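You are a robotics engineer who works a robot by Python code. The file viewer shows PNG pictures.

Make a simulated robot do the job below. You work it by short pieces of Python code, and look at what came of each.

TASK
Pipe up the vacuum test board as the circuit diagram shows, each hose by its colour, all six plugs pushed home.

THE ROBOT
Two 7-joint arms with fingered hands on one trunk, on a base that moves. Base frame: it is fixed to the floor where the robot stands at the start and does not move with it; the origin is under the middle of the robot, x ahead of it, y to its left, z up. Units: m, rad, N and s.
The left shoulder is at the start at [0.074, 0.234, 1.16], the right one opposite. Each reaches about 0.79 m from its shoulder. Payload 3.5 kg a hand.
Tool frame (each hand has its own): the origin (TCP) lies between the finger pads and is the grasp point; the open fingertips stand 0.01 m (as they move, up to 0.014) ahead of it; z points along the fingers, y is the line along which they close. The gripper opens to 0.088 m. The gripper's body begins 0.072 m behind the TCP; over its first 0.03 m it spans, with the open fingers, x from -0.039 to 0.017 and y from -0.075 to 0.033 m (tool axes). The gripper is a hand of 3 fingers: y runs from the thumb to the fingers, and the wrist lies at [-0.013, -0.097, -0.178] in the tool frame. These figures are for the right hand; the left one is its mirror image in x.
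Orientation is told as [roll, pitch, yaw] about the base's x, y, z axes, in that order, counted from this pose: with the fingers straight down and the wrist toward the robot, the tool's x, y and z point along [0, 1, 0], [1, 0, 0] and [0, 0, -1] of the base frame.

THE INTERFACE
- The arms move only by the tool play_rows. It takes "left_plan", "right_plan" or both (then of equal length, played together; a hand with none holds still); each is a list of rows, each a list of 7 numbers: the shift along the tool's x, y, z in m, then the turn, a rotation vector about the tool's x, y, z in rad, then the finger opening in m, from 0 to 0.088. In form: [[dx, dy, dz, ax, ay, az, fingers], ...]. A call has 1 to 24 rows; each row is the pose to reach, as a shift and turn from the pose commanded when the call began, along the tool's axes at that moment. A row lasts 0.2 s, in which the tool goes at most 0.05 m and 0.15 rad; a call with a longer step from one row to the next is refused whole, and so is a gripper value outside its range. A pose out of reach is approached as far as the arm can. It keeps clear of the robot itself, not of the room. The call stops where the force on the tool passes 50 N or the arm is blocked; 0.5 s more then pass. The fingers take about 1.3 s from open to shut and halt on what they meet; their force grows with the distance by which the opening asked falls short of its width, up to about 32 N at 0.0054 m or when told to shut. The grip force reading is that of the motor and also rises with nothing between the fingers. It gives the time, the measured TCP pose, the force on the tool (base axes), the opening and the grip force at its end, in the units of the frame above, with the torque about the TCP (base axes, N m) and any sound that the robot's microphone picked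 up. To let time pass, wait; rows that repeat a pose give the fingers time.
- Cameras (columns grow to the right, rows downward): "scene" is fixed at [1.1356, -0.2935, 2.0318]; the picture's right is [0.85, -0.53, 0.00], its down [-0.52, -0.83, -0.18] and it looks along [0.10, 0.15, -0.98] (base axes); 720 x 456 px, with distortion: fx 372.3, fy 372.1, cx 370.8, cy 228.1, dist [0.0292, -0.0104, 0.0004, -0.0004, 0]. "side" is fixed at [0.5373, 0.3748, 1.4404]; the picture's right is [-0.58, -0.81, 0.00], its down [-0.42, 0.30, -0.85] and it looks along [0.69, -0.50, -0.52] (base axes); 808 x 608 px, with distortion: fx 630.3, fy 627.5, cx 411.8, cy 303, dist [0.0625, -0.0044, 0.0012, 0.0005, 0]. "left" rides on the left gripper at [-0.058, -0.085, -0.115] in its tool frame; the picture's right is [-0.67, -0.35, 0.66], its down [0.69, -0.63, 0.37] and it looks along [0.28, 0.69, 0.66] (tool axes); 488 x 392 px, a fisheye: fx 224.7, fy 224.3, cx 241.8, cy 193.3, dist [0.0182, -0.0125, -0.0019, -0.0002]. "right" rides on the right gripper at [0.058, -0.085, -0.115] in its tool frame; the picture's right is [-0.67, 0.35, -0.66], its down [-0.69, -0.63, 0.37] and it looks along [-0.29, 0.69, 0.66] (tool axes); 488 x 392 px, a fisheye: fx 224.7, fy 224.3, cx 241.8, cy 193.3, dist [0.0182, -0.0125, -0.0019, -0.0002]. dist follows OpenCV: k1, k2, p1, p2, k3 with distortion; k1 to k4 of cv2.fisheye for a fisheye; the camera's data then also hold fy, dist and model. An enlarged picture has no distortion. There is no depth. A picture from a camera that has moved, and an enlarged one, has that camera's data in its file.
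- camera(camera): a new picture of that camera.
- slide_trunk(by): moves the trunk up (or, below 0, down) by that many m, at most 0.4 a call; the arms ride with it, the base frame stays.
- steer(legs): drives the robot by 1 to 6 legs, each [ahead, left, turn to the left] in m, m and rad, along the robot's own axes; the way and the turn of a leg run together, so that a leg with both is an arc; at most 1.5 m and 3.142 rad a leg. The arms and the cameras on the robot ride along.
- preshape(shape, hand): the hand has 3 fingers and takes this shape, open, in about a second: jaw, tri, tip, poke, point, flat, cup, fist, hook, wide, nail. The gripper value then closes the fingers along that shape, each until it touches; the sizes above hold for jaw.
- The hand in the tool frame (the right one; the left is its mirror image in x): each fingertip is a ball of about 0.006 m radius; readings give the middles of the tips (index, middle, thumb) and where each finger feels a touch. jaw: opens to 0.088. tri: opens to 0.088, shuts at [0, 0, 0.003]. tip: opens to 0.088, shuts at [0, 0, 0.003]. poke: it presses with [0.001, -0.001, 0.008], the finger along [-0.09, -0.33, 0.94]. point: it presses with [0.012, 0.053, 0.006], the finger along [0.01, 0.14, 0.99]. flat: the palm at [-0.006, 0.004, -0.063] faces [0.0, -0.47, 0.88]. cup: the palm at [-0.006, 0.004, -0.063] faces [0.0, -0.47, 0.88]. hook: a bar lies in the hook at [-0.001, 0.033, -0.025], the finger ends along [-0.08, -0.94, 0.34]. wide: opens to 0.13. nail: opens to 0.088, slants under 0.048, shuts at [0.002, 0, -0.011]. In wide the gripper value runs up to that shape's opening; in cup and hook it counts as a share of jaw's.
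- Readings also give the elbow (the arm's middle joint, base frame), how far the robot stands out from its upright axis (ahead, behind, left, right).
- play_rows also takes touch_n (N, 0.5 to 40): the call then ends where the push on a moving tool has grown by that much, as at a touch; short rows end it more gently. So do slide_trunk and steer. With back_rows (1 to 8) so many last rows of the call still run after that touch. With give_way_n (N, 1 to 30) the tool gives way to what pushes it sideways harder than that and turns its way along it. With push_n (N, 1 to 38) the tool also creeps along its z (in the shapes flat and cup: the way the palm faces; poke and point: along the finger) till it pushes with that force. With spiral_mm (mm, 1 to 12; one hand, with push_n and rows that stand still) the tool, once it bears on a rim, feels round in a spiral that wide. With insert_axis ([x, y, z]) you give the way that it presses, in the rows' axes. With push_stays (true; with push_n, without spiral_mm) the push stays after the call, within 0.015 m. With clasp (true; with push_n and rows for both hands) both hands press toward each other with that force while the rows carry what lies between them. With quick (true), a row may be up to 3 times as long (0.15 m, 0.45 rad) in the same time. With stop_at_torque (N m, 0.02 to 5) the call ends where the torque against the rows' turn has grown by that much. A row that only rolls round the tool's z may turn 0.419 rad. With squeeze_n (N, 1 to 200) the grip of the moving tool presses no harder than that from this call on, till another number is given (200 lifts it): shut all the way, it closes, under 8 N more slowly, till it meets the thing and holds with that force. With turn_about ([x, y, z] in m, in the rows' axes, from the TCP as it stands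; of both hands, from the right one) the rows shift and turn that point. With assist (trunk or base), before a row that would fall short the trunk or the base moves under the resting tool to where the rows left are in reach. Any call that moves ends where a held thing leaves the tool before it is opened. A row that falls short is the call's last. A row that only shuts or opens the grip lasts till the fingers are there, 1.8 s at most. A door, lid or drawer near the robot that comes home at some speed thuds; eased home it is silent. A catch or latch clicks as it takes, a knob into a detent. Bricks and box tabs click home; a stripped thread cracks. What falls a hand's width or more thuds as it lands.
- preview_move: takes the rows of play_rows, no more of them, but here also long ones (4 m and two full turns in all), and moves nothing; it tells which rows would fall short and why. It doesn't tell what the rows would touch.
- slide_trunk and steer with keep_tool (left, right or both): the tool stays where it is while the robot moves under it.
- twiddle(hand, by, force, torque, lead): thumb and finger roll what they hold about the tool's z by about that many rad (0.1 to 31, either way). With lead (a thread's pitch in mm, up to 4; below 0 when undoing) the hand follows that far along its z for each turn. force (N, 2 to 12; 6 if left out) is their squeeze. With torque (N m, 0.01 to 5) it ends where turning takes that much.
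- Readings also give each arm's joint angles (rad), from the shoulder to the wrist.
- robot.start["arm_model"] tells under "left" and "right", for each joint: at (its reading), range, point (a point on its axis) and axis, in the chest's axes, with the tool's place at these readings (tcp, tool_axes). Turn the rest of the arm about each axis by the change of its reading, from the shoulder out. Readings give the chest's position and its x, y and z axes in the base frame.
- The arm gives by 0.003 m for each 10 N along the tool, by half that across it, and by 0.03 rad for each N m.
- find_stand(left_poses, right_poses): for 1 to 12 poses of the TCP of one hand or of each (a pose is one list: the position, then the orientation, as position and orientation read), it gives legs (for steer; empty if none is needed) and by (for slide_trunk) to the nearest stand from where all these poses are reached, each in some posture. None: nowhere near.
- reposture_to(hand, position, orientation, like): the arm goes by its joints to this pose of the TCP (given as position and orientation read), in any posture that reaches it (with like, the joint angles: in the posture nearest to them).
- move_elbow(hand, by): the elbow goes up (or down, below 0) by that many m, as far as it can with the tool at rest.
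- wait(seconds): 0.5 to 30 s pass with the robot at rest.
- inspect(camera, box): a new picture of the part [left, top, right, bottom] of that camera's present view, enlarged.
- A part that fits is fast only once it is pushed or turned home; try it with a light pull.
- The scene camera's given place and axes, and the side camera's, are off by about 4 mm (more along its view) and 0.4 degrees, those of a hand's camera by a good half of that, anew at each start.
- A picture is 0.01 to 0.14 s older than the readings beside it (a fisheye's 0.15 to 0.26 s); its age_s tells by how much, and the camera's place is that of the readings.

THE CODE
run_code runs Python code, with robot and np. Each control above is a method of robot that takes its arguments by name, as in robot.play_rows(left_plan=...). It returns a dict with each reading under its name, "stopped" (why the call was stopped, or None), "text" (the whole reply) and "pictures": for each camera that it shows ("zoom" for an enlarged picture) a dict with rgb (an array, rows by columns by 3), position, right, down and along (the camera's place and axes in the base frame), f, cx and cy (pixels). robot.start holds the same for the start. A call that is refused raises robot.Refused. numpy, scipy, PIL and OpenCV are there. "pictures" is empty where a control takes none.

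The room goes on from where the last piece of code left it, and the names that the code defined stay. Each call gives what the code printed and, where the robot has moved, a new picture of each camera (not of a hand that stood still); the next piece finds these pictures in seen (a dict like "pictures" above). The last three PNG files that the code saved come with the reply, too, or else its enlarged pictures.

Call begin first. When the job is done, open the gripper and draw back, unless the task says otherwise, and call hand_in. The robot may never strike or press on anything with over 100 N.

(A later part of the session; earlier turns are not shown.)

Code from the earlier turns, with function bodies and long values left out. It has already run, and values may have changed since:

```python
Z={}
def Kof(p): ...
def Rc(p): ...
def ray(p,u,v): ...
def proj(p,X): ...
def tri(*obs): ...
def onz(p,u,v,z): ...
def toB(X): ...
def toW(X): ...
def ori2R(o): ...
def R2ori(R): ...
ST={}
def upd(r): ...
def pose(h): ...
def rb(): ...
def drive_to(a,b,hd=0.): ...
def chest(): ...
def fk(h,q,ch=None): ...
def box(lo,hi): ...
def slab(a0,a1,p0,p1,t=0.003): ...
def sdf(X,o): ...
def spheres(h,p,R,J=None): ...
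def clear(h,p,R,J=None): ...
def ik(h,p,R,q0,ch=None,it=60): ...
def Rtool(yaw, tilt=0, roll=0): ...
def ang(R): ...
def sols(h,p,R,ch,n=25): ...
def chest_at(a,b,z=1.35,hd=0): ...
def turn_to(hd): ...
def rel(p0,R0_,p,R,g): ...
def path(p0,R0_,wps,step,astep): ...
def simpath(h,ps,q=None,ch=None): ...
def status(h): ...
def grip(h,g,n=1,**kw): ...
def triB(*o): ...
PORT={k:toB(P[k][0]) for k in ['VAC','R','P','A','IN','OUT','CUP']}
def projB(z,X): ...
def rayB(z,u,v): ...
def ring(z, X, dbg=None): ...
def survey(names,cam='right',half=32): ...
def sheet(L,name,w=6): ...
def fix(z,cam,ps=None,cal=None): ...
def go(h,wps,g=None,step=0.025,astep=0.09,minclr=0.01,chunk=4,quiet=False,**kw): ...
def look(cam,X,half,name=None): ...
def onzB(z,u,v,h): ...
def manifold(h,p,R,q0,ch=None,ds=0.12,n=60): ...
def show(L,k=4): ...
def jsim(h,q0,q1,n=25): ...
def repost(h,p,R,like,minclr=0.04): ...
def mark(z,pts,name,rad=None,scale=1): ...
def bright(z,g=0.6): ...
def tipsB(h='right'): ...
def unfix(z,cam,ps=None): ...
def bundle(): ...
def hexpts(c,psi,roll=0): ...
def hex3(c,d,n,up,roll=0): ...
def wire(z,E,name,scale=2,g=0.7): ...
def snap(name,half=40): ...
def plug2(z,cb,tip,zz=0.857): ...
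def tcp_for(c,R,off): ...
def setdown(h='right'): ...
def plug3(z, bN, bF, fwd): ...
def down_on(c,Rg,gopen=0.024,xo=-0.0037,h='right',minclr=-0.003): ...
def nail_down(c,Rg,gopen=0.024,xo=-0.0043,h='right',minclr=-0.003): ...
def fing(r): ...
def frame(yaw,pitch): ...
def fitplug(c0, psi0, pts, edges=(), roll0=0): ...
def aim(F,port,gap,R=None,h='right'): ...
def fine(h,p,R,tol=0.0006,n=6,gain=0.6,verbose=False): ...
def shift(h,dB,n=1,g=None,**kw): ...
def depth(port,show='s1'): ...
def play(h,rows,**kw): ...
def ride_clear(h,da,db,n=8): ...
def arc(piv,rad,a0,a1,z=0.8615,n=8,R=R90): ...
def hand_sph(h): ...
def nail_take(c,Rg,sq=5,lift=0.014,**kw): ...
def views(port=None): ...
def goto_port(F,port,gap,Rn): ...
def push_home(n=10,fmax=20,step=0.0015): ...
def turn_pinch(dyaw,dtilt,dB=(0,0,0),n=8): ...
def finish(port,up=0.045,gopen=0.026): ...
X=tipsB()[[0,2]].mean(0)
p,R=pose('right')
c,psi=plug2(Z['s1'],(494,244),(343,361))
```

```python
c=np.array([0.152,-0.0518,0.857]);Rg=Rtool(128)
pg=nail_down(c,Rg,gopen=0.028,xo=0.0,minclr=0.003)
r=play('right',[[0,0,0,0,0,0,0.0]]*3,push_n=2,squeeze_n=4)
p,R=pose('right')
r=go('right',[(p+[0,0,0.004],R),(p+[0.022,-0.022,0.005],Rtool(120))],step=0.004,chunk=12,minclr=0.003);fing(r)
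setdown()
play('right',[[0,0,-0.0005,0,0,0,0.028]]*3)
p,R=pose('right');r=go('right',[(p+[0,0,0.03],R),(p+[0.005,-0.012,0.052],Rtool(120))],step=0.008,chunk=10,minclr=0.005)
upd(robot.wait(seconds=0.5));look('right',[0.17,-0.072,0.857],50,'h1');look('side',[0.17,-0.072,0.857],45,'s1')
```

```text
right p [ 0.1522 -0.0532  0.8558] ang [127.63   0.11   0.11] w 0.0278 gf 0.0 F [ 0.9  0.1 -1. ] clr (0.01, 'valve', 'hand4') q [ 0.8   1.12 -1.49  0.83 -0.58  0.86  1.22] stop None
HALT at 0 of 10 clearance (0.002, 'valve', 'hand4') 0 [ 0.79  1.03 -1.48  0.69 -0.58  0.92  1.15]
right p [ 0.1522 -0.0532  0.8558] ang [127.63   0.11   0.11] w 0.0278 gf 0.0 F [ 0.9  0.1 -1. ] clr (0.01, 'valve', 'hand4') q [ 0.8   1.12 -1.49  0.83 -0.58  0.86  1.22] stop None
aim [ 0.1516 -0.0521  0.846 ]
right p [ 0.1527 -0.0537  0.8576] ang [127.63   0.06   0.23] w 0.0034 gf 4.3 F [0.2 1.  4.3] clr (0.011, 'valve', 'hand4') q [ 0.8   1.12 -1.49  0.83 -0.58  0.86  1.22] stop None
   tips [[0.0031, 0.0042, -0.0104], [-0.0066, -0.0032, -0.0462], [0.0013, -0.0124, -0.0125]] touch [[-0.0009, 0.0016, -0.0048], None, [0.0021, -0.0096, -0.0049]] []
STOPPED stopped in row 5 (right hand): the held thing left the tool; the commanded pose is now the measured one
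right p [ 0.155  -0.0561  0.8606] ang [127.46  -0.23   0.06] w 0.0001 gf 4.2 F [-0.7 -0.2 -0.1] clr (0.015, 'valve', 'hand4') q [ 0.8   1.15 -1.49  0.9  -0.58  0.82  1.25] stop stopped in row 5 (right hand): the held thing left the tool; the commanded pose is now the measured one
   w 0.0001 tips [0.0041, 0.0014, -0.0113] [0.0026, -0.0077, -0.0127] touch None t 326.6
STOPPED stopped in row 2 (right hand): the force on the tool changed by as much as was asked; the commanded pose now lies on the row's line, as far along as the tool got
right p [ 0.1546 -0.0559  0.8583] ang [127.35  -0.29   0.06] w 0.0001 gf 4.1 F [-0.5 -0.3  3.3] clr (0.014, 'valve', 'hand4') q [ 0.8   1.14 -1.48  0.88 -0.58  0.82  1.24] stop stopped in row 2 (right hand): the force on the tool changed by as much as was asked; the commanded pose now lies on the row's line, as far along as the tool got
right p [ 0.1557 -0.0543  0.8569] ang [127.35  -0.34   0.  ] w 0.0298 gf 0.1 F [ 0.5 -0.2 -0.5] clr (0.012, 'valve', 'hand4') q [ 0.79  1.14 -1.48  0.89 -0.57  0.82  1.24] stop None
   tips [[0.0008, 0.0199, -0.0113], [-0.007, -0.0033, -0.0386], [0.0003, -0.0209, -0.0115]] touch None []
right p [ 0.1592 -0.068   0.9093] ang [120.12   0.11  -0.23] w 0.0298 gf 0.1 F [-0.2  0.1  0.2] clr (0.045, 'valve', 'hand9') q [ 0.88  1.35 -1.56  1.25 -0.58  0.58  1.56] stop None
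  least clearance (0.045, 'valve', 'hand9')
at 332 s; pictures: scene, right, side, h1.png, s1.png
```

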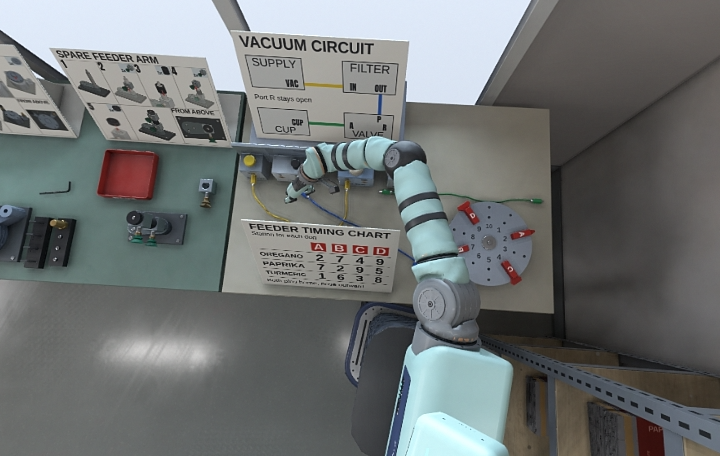

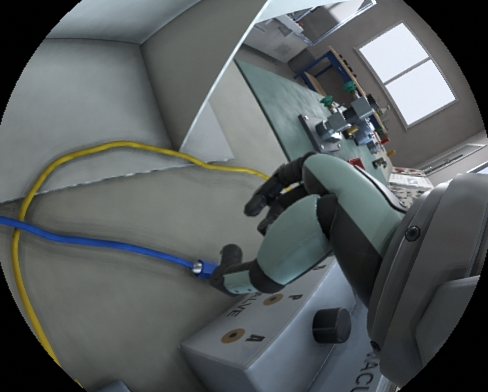

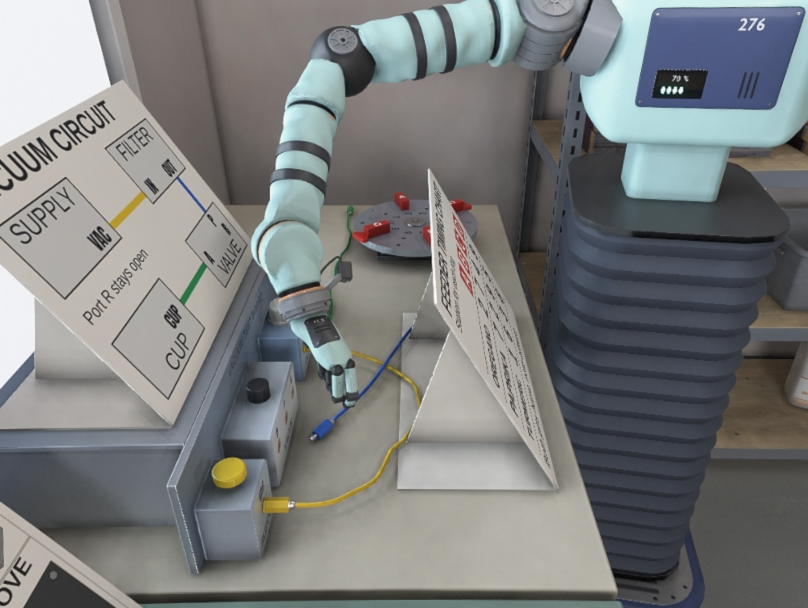

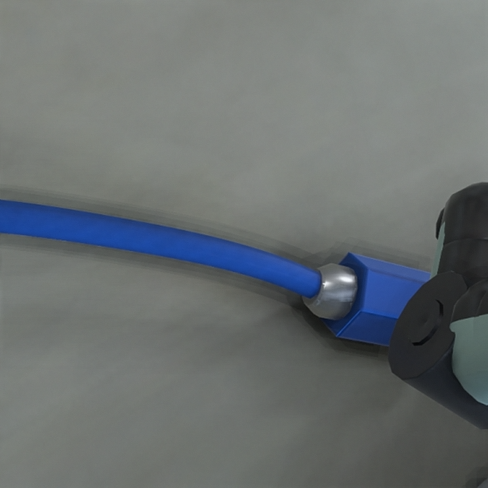

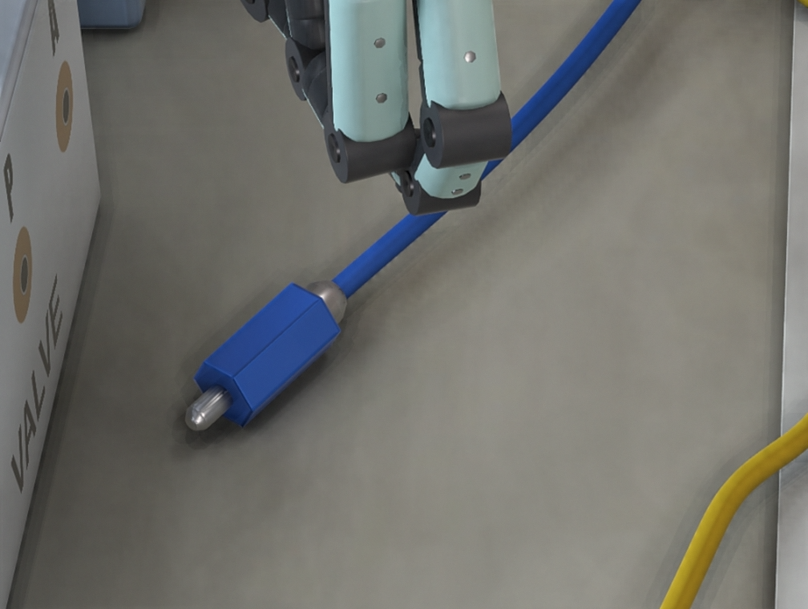

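```python
c,psi=plug2(Z['s1'],(339,294),(194,421));print(onzB(Z['h1'],313,284,0.857),onzB(Z['h1'],250,261,0.857),onzB(Z['h1'],200,246,0.858))
d=np.array([np.cos(np.radians(psi)),np.sin(np.radians(psi)),0])
ch_=c+[-0.0015,0.0013,0]-0.028*d;Rg=Rtool(130);print(ch_,simpath('right',path(*pose('right'),[(tcp_for(ch_,Rg,[0.002,0,-0.011]),Rg)],0.01,0.1)))
pg=nail_down(ch_,Rg,gopen=0.022,xo=0.002,minclr=0.0)
if pose('right')[0][2]<0.8495:
    r=play('right',[[0,0,0,0,0,0,0.0]]*3,push_n=2,squeeze_n=3)
upd(robot.wait(seconds=0.5));look('right',ch_,50,'h1');look('side',ch_,45,'s1')
```

```text
len 0.04393986590518061 c [ 0.1572 -0.0464  0.857 ] psi 146.12002879341196
[ 0.1687 -0.0569  0.857 ] [ 0.1788 -0.0664  0.857 ] [ 0.187  -0.0729  0.858 ]
[ 0.1789 -0.0607  0.857 ] ((0.01, 'valve', 'hand4'), 0, array([ 0.75,  1.15, -1.46,  0.91, -0.58,  0.83,  1.17]))
right p [ 0.1779 -0.0599  0.8576] ang [129.7    0.06   0.06] w 0.0225 gf 0.1 F [0.1 0.2 1.2] clr (0.016, 'valve', 'hand4') q [ 0.76  1.21 -1.47  0.99 -0.58  0.8   1.22] stop None
STOPPED stopped in row 10 (right hand): the force on the tool changed by as much as was asked; the commanded pose now lies on the row's line, as far along as the tool got
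right p [ 0.1774 -0.059   0.8449] ang [129.7    0.06   0.06] w 0.0225 gf 0.0 F [-0.7  1.3  0.3] clr (0.009, 'valve', 'hand4') q [ 0.74  1.17 -1.46  0.93 -0.57  0.82  1.18] stop stopped in row 10 (right hand): the force on the tool changed by as much as was asked; the commanded pose now lies on the row's line, as far along as the tool got
aim [ 0.1772 -0.0595  0.846 ]
right p [ 0.1775 -0.0596  0.8447] ang [130.16   0.11   0.06] w 0.0003 gf 3.4 F [0.4 0.2 0.5] clr (0.009, 'valve', 'hand4') q [ 0.74  1.16 -1.46  0.92 -0.57  0.83  1.17] stop None
   tips [[0.0021, 0.004, -0.0118], [-0.0067, -0.0033, -0.0424], [0.0024, -0.0089, -0.0111]] touch [[0.0067, 0.006, -0.0049], None, None] []
at 340 s; pictures: scene, right, side, h1.png, s1.png
```

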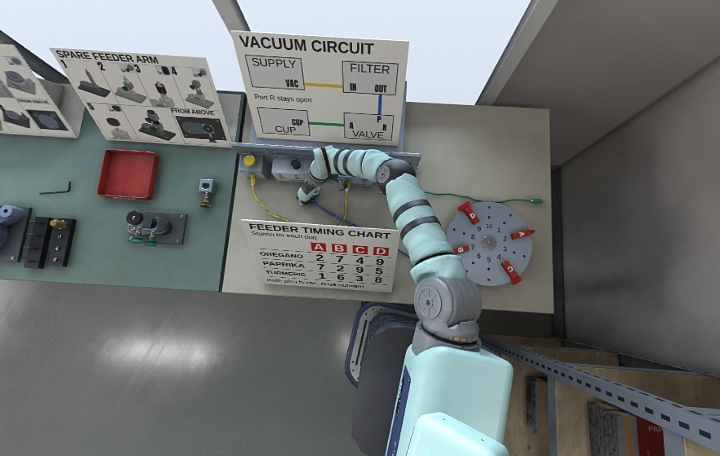

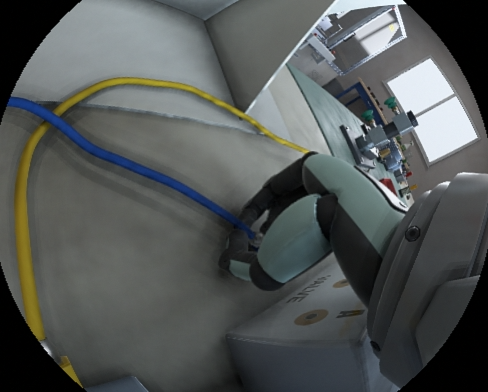

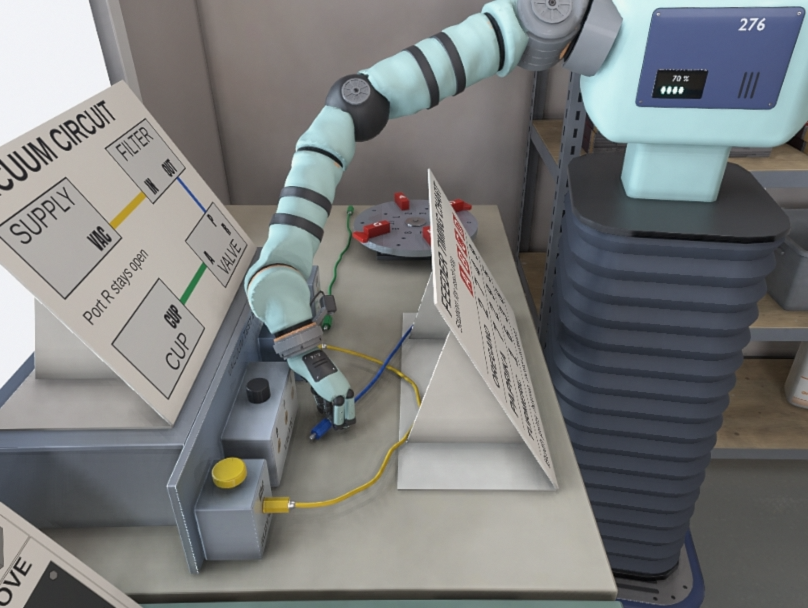

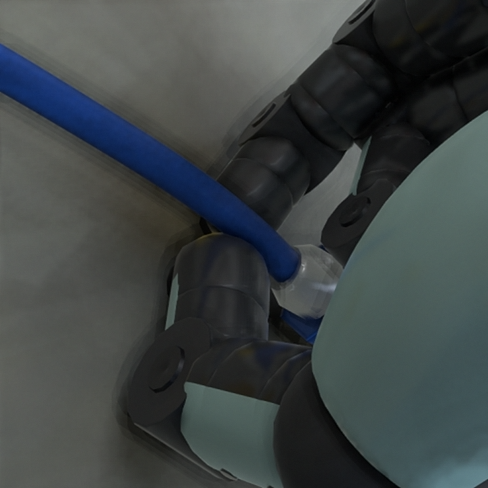

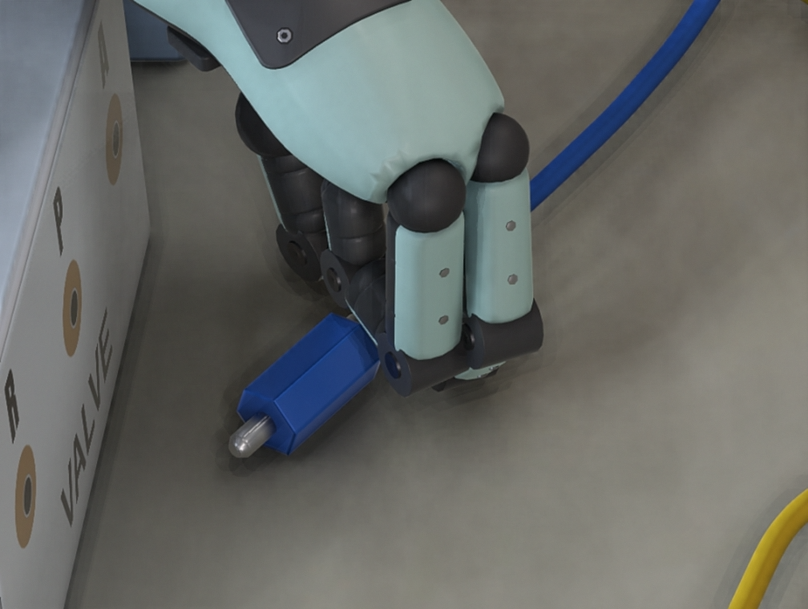

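```python
r=play('right',[[0,0,0,0,0,0,0.014]]*2)
r=shift('right',[0,0,0.0022],2)
r=play('right',[[0,0,0,0,0,0,0.0]]*4,squeeze_n=3)
look('right',ch_,50,'h0')
p,R=pose('right')
r=go('right',[(p+[0.012,-0.03,0.0],Rtool(122))],step=0.004,chunk=12,minclr=0.003);fing(r)
upd(robot.wait(seconds=0.5));look('right',tipsB()[[0,2]].mean(0),50,'h1');look('side',[0.17,-0.07,0.857],45,'s1')
```

```text
right p [ 0.1768 -0.0605  0.8443] ang [130.16   0.23   0.06] w 0.0167 gf 2.8 F [ 0.1 -0.5  0.4] clr (0.01, 'valve', 'hand4') q [ 0.74  1.16 -1.46  0.92 -0.57  0.83  1.17] stop None
   tips [[0.0023, 0.0134, -0.0107], [-0.0071, -0.0033, -0.0421], [0.0016, -0.0112, -0.0128]] touch [[0.0055, 0.0108, -0.0051], None, None] []
right p [ 0.1791 -0.0598  0.8464] ang [130.16   0.11   0.06] w 0.0138 gf 0.0 F [-0.8  0.2  0.6] clr (0.01, 'valve', 'hand4') q [ 0.74  1.17 -1.46  0.94 -0.58  0.82  1.18] stop None
   tips [[0.0015, 0.0133, -0.0096], [-0.008, -0.0029, -0.04], [0.0019, -0.0125, -0.0102]] touch None []
right p [ 0.1791 -0.0598  0.8464] ang [130.16   0.11   0.06] w 0.0004 gf 3.0 F [-1.3 -0.8 -0.7] clr (0.01, 'valve', 'hand4') q [ 0.74  1.17 -1.46  0.94 -0.58  0.82  1.18] stop None
   tips [[0.0034, 0.0058, -0.0099], [-0.007, -0.0037, -0.0421], [0.0013, -0.0097, -0.0115]] touch None []
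right p [ 0.1905 -0.09    0.8475] ang [121.95   0.    -0.  ] w 0.0004 gf 2.7 F [ 0.3 -0.  -0.3] clr (0.026, 'k3', 'fore0') q [ 0.72  1.27 -1.48  1.24 -0.5   0.49  1.43] stop None
  least clearance (0.026, 'k3', 'fore0')
   w 0.0004 tips [0.0034, 0.0058, -0.0099] [0.0013, -0.0097, -0.0115] touch None t 346.0
at 347 s; pictures: scene, right, side, h0.png, h1.png, s1.png
```

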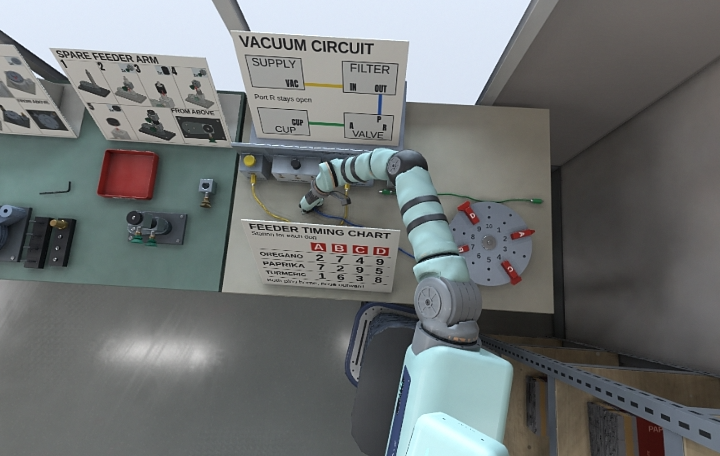

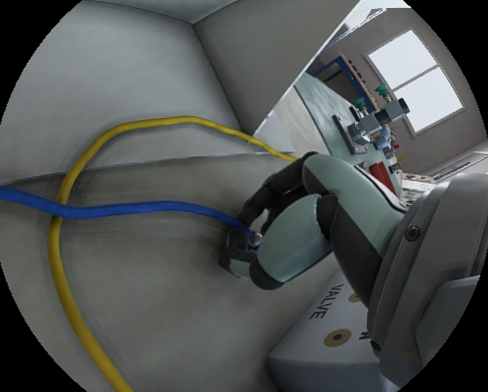

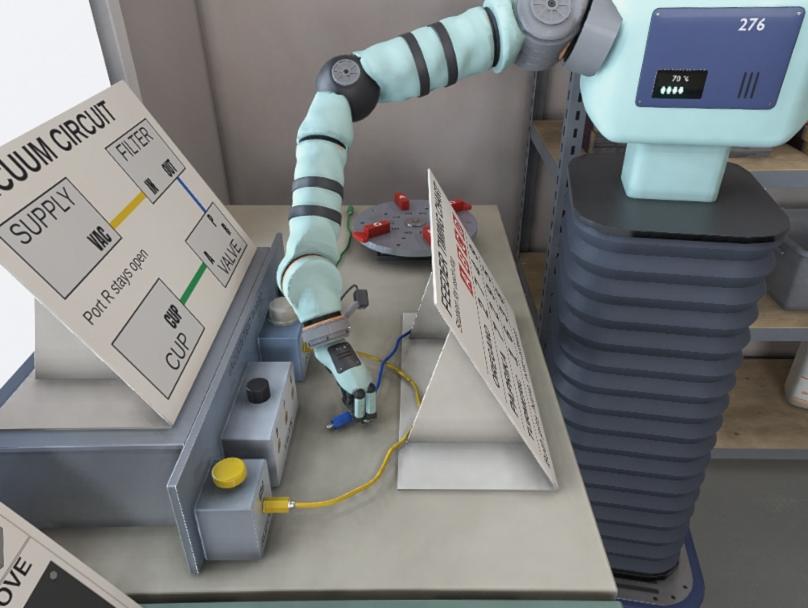

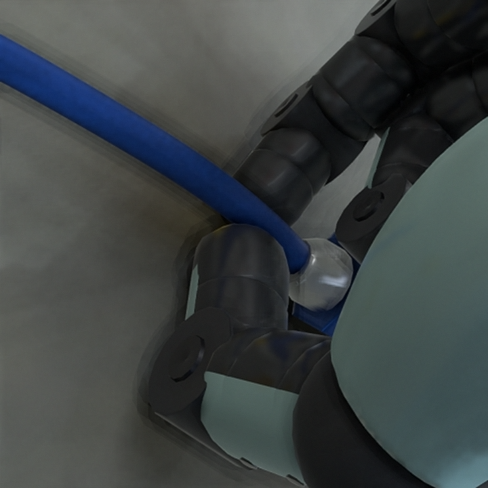

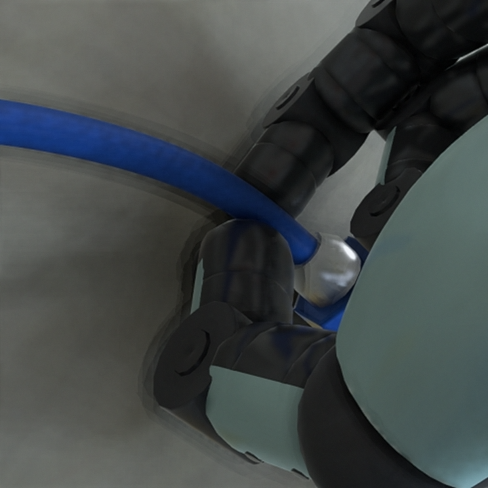

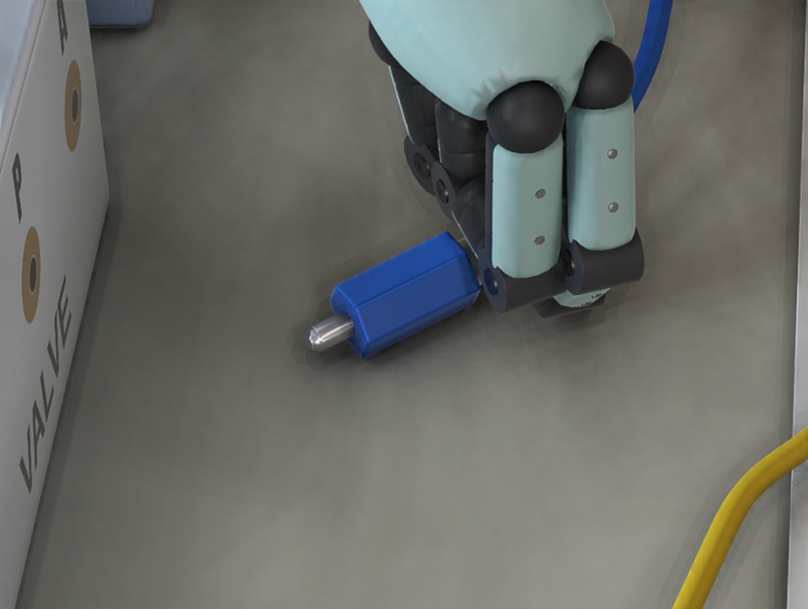

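```python
play('right',[[0,0,0,0,0,0,0.026]]*3)
p,R=pose('right');r=go('right',[(p+[0,0,0.025],R),([0.18,-0.085,0.895],Rtool(120))],step=0.008,chunk=10,minclr=0.005)
upd(robot.wait(seconds=0.5));look('right',[0.172,-0.07,0.857],50,'h1');look('side',[0.172,-0.07,0.857],45,'s1')
```

```text
right p [ 0.1904 -0.0898  0.8475] ang [121.95   0.11   0.  ] w 0.0264 gf 0.1 F [-0.6 -0.3 -1. ] clr (0.026, 'k3', 'fore0') q [ 0.72  1.27 -1.48  1.24 -0.5   0.5   1.43] stop None
   tips [[0.0014, 0.0191, -0.0104], [-0.0083, -0.0024, -0.0397], [0.001, -0.0199, -0.012]] touch None []
right p [ 0.1797 -0.085   0.8951] ang [119.89  -0.4    0.  ] w 0.0264 gf 0.0 F [-0.1  0.3 -0.4] clr (0.055, 'valve', 'hand9') q [ 0.85  1.38 -1.57  1.36 -0.54  0.46  1.58] stop None
  least clearance (0.055, 'valve', 'hand9')
at 350 s; pictures: scene, right, side, h1.png, s1.png
```

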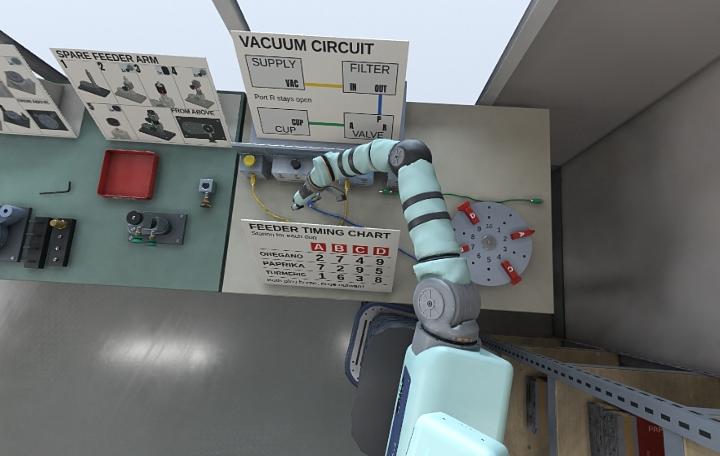

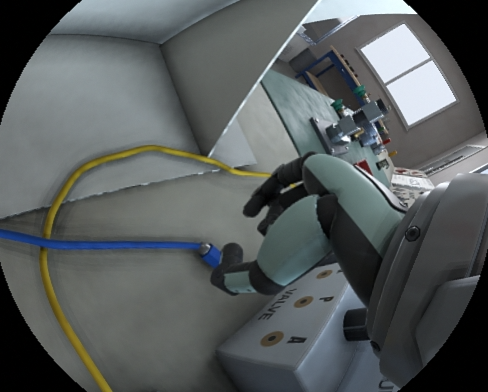

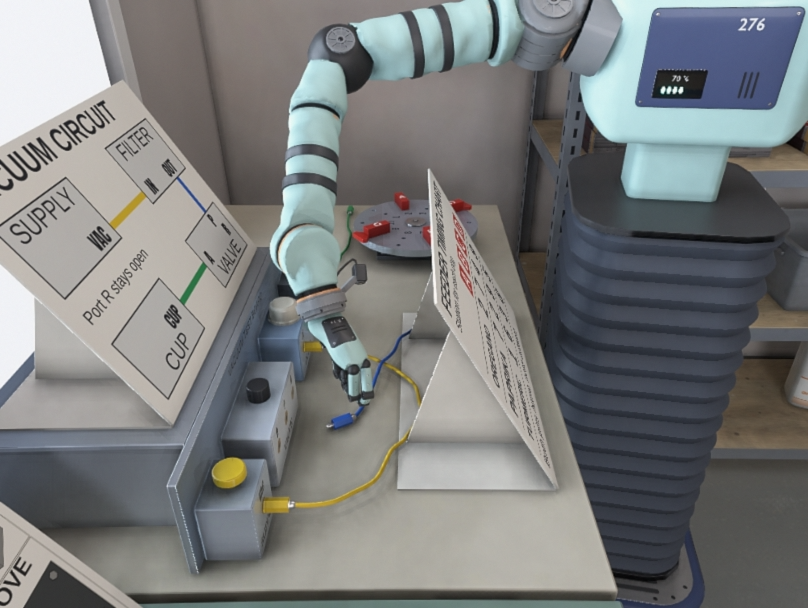

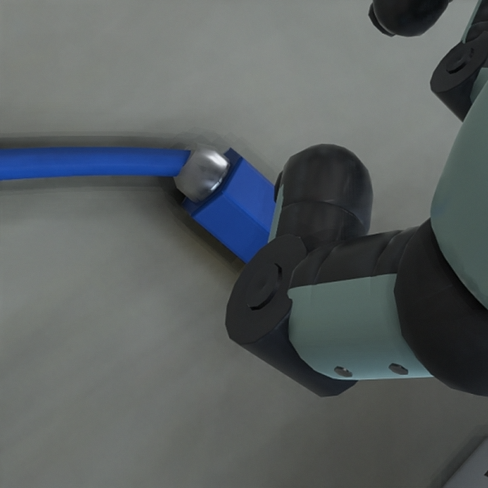

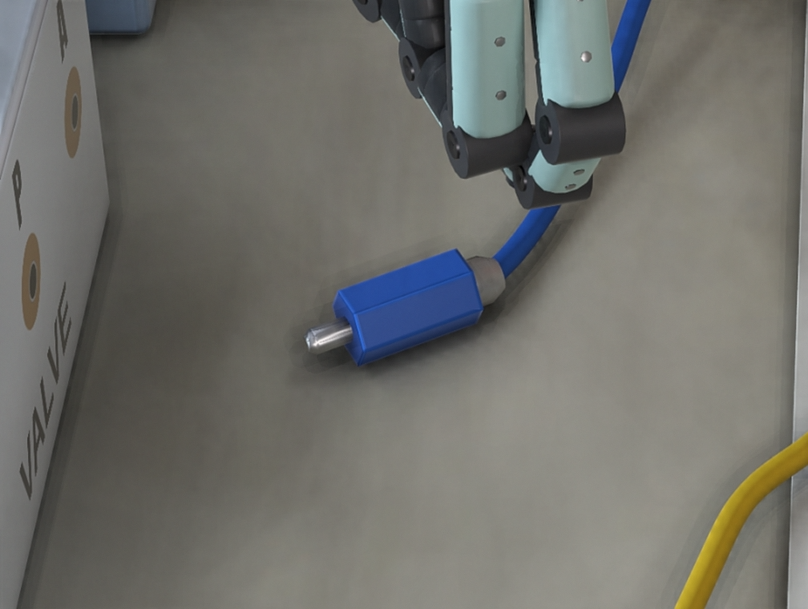

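```python
c2_,ps2=plug2(Z['s1'],(501,274),(308,342));c3,ps3=plug3(Z['h1'],(221,190),(243,157),(268,236))
c=0.35*c2_+0.65*c3;psi=(2*ps2+ps3)/3;print(c,psi)
r=nail_take(c,Rtool(psi+1),xo=-0.005,minclr=0.003)
```

```text
len 0.04204772722923109 c [ 0.1727 -0.0707  0.857 ] psi 118.53372815240846
[ 0.1726 -0.0691  0.857 ] 116.00234712959127 0.008043258718739387
[ 0.1726 -0.0697  0.857 ] 117.68993447813607
right p [ 0.1742 -0.0748  0.8559] ang [118.69   0.11   0.11] w 0.0243 gf 0.0 F [-1.  -0.2 -0.5] clr (0.03, 'valve', 'hand15') q [ 0.76  1.26 -1.5   1.18 -0.5   0.51  1.48] stop None
STOPPED stopped in row 10 (right hand): the force on the tool changed by as much as was asked; the commanded pose now lies on the row's line, as far along as the tool got
right p [ 0.1755 -0.0734  0.8457] ang [118.69   0.11   0.11] w 0.0244 gf 0.1 F [-0.1 -0.2  0.8] clr (0.02, 'valve', 'hand15') q [ 0.74  1.23 -1.48  1.14 -0.49  0.52  1.44] stop stopped in row 10 (right hand): the force on the tool changed by as much as was asked; the commanded pose now lies on the row's line, as far along as the tool got
aim [ 0.1746 -0.0743  0.846 ]
right p [ 0.1752 -0.0738  0.8454] ang [118.69   0.11   0.11] w 0.0243 gf 0.0 F [-0.8  0.6  3.1] clr (0.02, 'valve', 'hand15') q [ 0.73  1.23 -1.48  1.13 -0.49  0.52  1.44] stop None
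   tips [[0.0019, 0.0181, -0.011], [-0.0083, -0.0024, -0.0397], [0.0011, -0.0197, -0.0124]] touch [[0.0045, 0.0148, -0.0053], None, None] []
right p [ 0.1762 -0.0744  0.8458] ang [118.69   0.11   0.11] w 0.0116 gf 4.9 F [-0.3  0.2  3.4] clr (0.021, 'valve', 'hand15') q [ 0.73  1.23 -1.48  1.13 -0.49  0.52  1.44] stop None
   tips [[0.0036, 0.0102, -0.0113], [-0.0071, -0.003, -0.047], [0.0016, -0.0126, -0.0123]] touch [[0.0039, 0.0081, -0.0104], None, [0.0009, -0.0083, -0.0096]] []
right p [ 0.1759 -0.0741  0.8556] ang [118.69   0.11   0.11] w 0.0113 gf 5.2 F [-0.1  0.2 -0.2] clr (0.03, 'valve', 'hand15') q [ 0.76  1.26 -1.5   1.18 -0.5   0.51  1.47] stop None
  least clearance (0.03, 'valve', 'hand15')
   w 0.0113 tips [0.0036, 0.0102, -0.0113] [0.0016, -0.0126, -0.0123] touch [[0.0027, 0.006, -0.0116], None, [0.002, -0.0093, -0.0107]] t 359.3
right p [ 0.176  -0.0735  0.8557] ang [118.69   0.11   0.11] w 0.0105 gf 4.8 F [ 0.7 -0.4  0.4] clr (0.03, 'valve', 'hand15') q [ 0.76  1.26 -1.5   1.18 -0.5   0.52  1.47] stop None
   tips [[0.0036, 0.0102, -0.0113], [-0.0063, -0.0018, -0.0487], [0.0035, -0.0133, -0.012]] touch [[0.0035, 0.0058, -0.0117], None, [0.003, -0.0087, -0.0112]] []
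at 363 s; pictures: scene, right, side, h0.png, h1.png, s1.png
```

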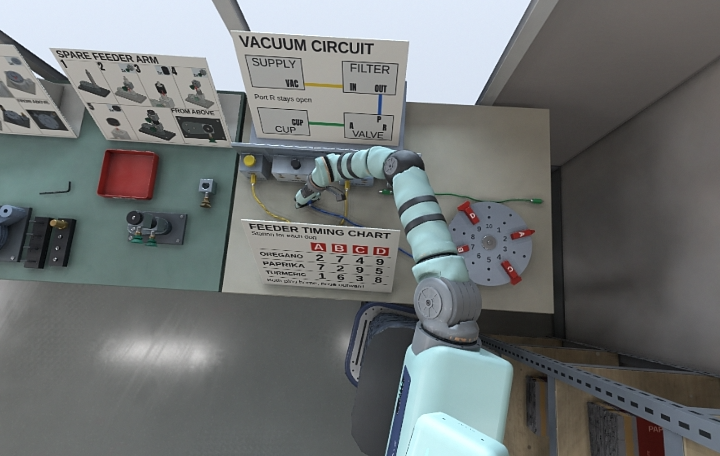

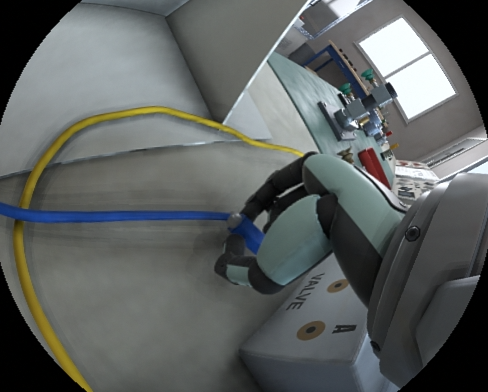

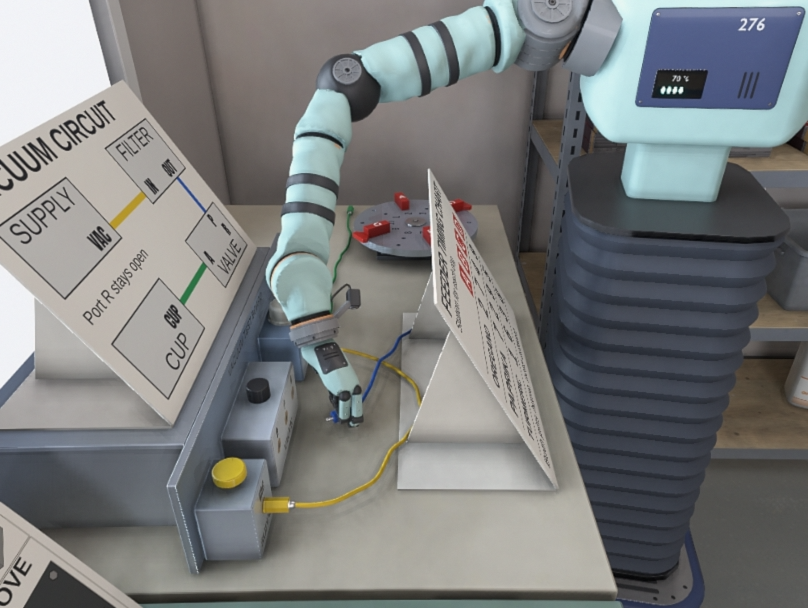

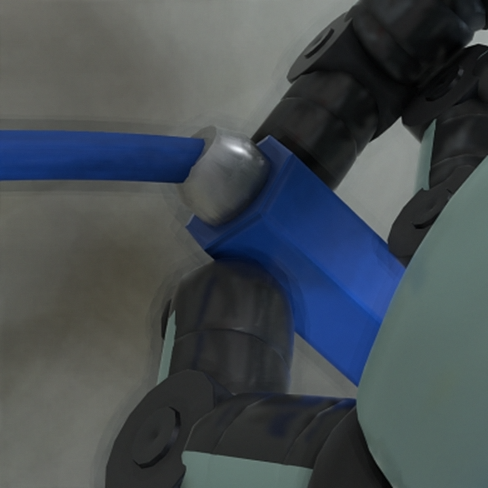

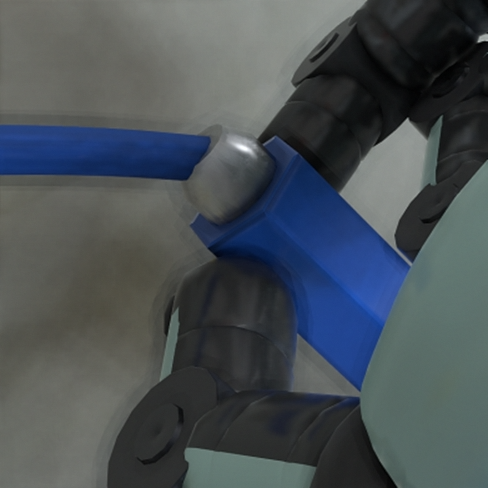

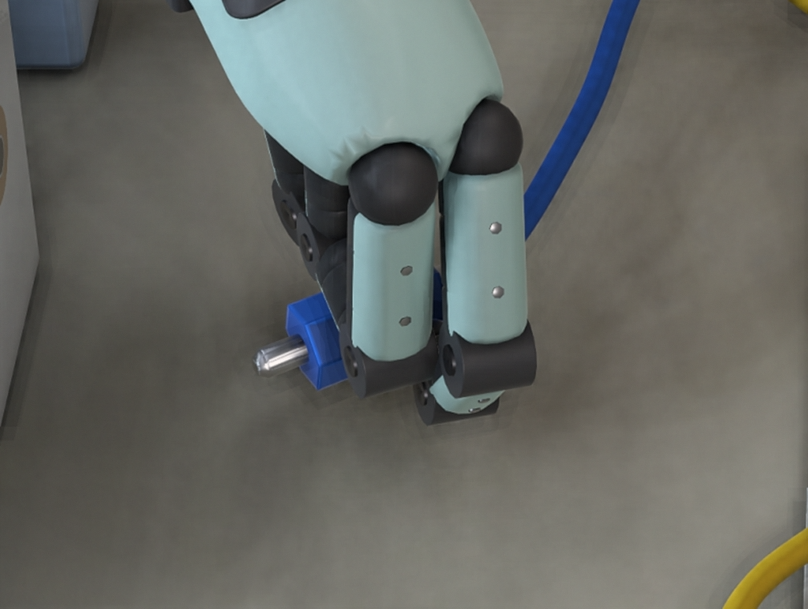

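```python
r=go('right',[([0.16,-0.058,0.875],Rtool(105)),([0.1365,-0.042,0.883],Rtool(94))],step=0.008,astep=0.06,chunk=12,minclr=0.003);fing(r)
upd(robot.wait(seconds=1.5));views('P');print(ST['right_gripper_width'])
```

```text
right p [ 0.1366 -0.0405  0.8859] ang [94.05 -0.17 -0.11] w 0.0104 gf 4.5 F [-0.2 -0.6 -0.7] clr (0.024, 'valve', 'hand9') q [ 1.    1.28 -1.8   1.22 -0.39  0.19  2.02] stop None
  least clearance (0.024, 'valve', 'hand9')
   w 0.0104 tips [0.0036, 0.0102, -0.0113] [0.002, -0.0144, -0.0125] touch [[0.0029, 0.0062, -0.0123], None, [0.0029, -0.0087, -0.0111]] t 365.4
port px side [239.4099 330.2625]
0.0104
at 367 s; pictures: scene, right, side, h1.png, s1.png, c1.png
```

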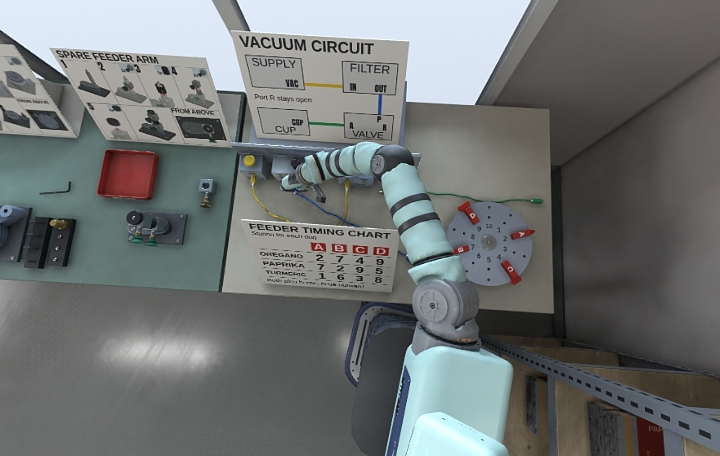

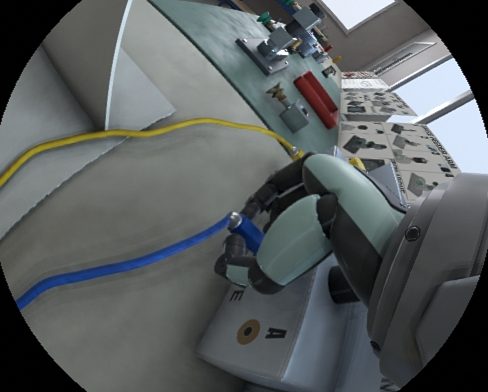

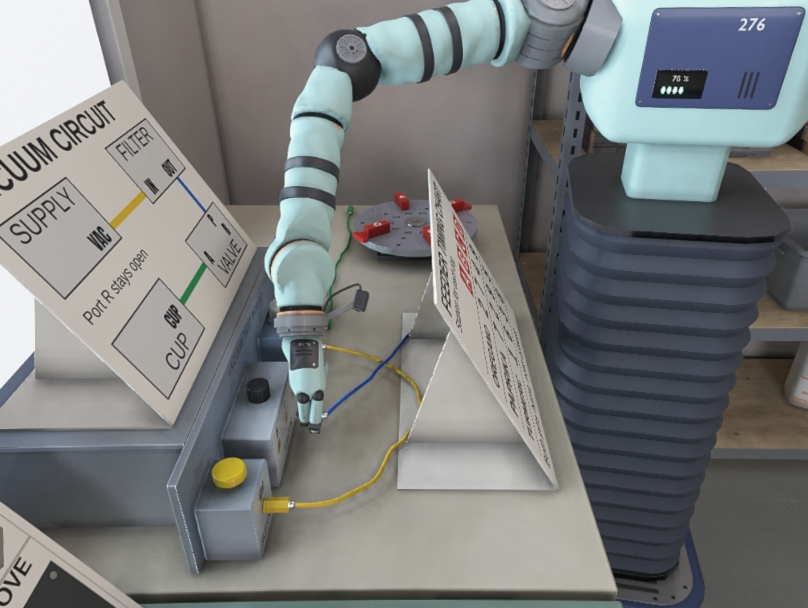

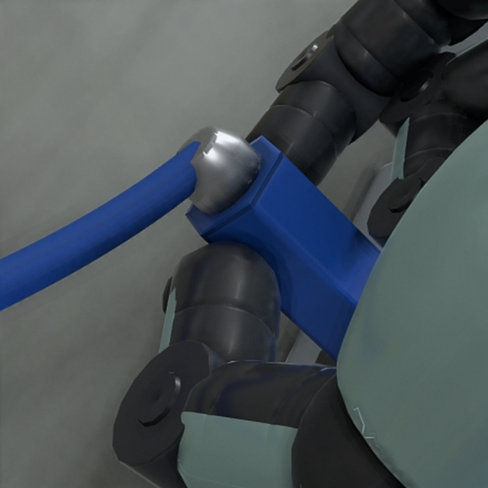

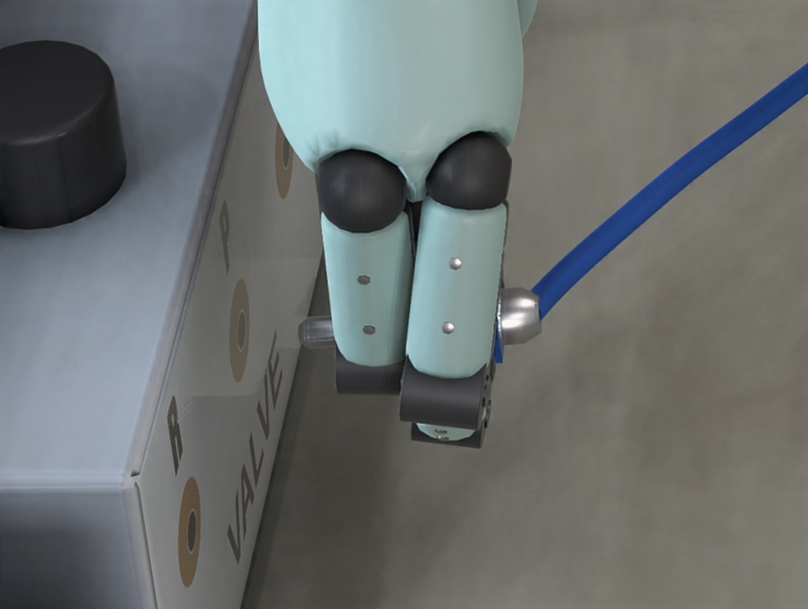

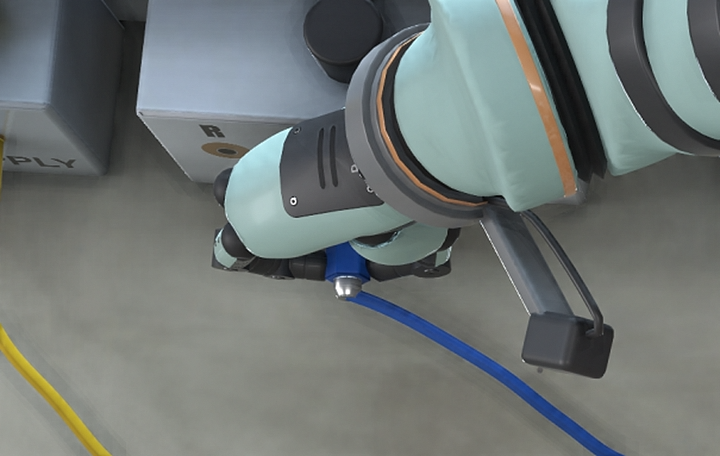

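```python
h1,s1,c1=Z['h1'],Z['s1'],Z['c1']
F=fitplug([0.137,-0.035,0.895],92,[(h1,(200,157),-0.0203),(s1,(540,313),-0.0203),(c1,(346,298),-0.0203),(s1,(299,333),0.021)],[(h1,(252,207),(355,302)),(h1,(280,156),(380,250))])
print('fixed only',triB((s1,540,313),(c1,346,298)),PORT['P'])
p,R=pose('right');print('in tool',R.T@(F['c']-p),R.T@F['d'])
wire(h1,F['E'],'m1')
r=play('right',[[0,0,0,0,0,0,0.0]]*4,squeeze_n=9)
hy=ang(R)[0]-(F['yaw']-90);print(hy)
r=goto_port(F,'P',0.003,Rtool(hy,0))
upd(robot.wait(seconds=0.5));views('P')
```

```text
c [ 0.1351 -0.0361  0.8987] yaw,pitch,roll [96.3 -1.5 11.2] tip [ 0.1327 -0.0142  0.8982] cost 10.4
fixed only (array([ 0.1368, -0.0574,  0.8994]), [0.0, 0.0]) [ 0.1375 -0.0038  0.8948]
in tool [-0.0045  0.0015 -0.0129] [-0.9988  0.0389  0.0308]
right p [ 0.1369 -0.0404  0.8858] ang [94.11 -0.29  0.  ] w 0.0087 gf 8.8 F [ 0.3 -0.8 -0.5] clr (0.024, 'valve', 'hand9') q [ 1.    1.28 -1.8   1.22 -0.39  0.19  2.01] stop None
   tips [[0.0033, 0.0089, -0.0104], [-0.0073, -0.0023, -0.0486], [0.0021, -0.0125, -0.0113]] touch [[0.0028, 0.0052, -0.0131], None, [0.0018, -0.0097, -0.0106]] []
87.77317647735133
aim [ 0.1388 -0.0334  0.8825]
right p [ 0.1391 -0.0341  0.882 ] ang [87.63  0.4  -0.23] w 0.0088 gf 9.1 F [ 0.1  0.8 -0.9] clr (0.015, 'valve', 'hand8') q [ 1.02  1.28 -1.86  1.23 -0.32  0.1   2.11] stop None
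  least clearance (0.015, 'valve', 'hand8')
port px side [275.3448 315.9812]
at 369 s; pictures: scene, right, side, h1.png, s1.png, c1.png
```

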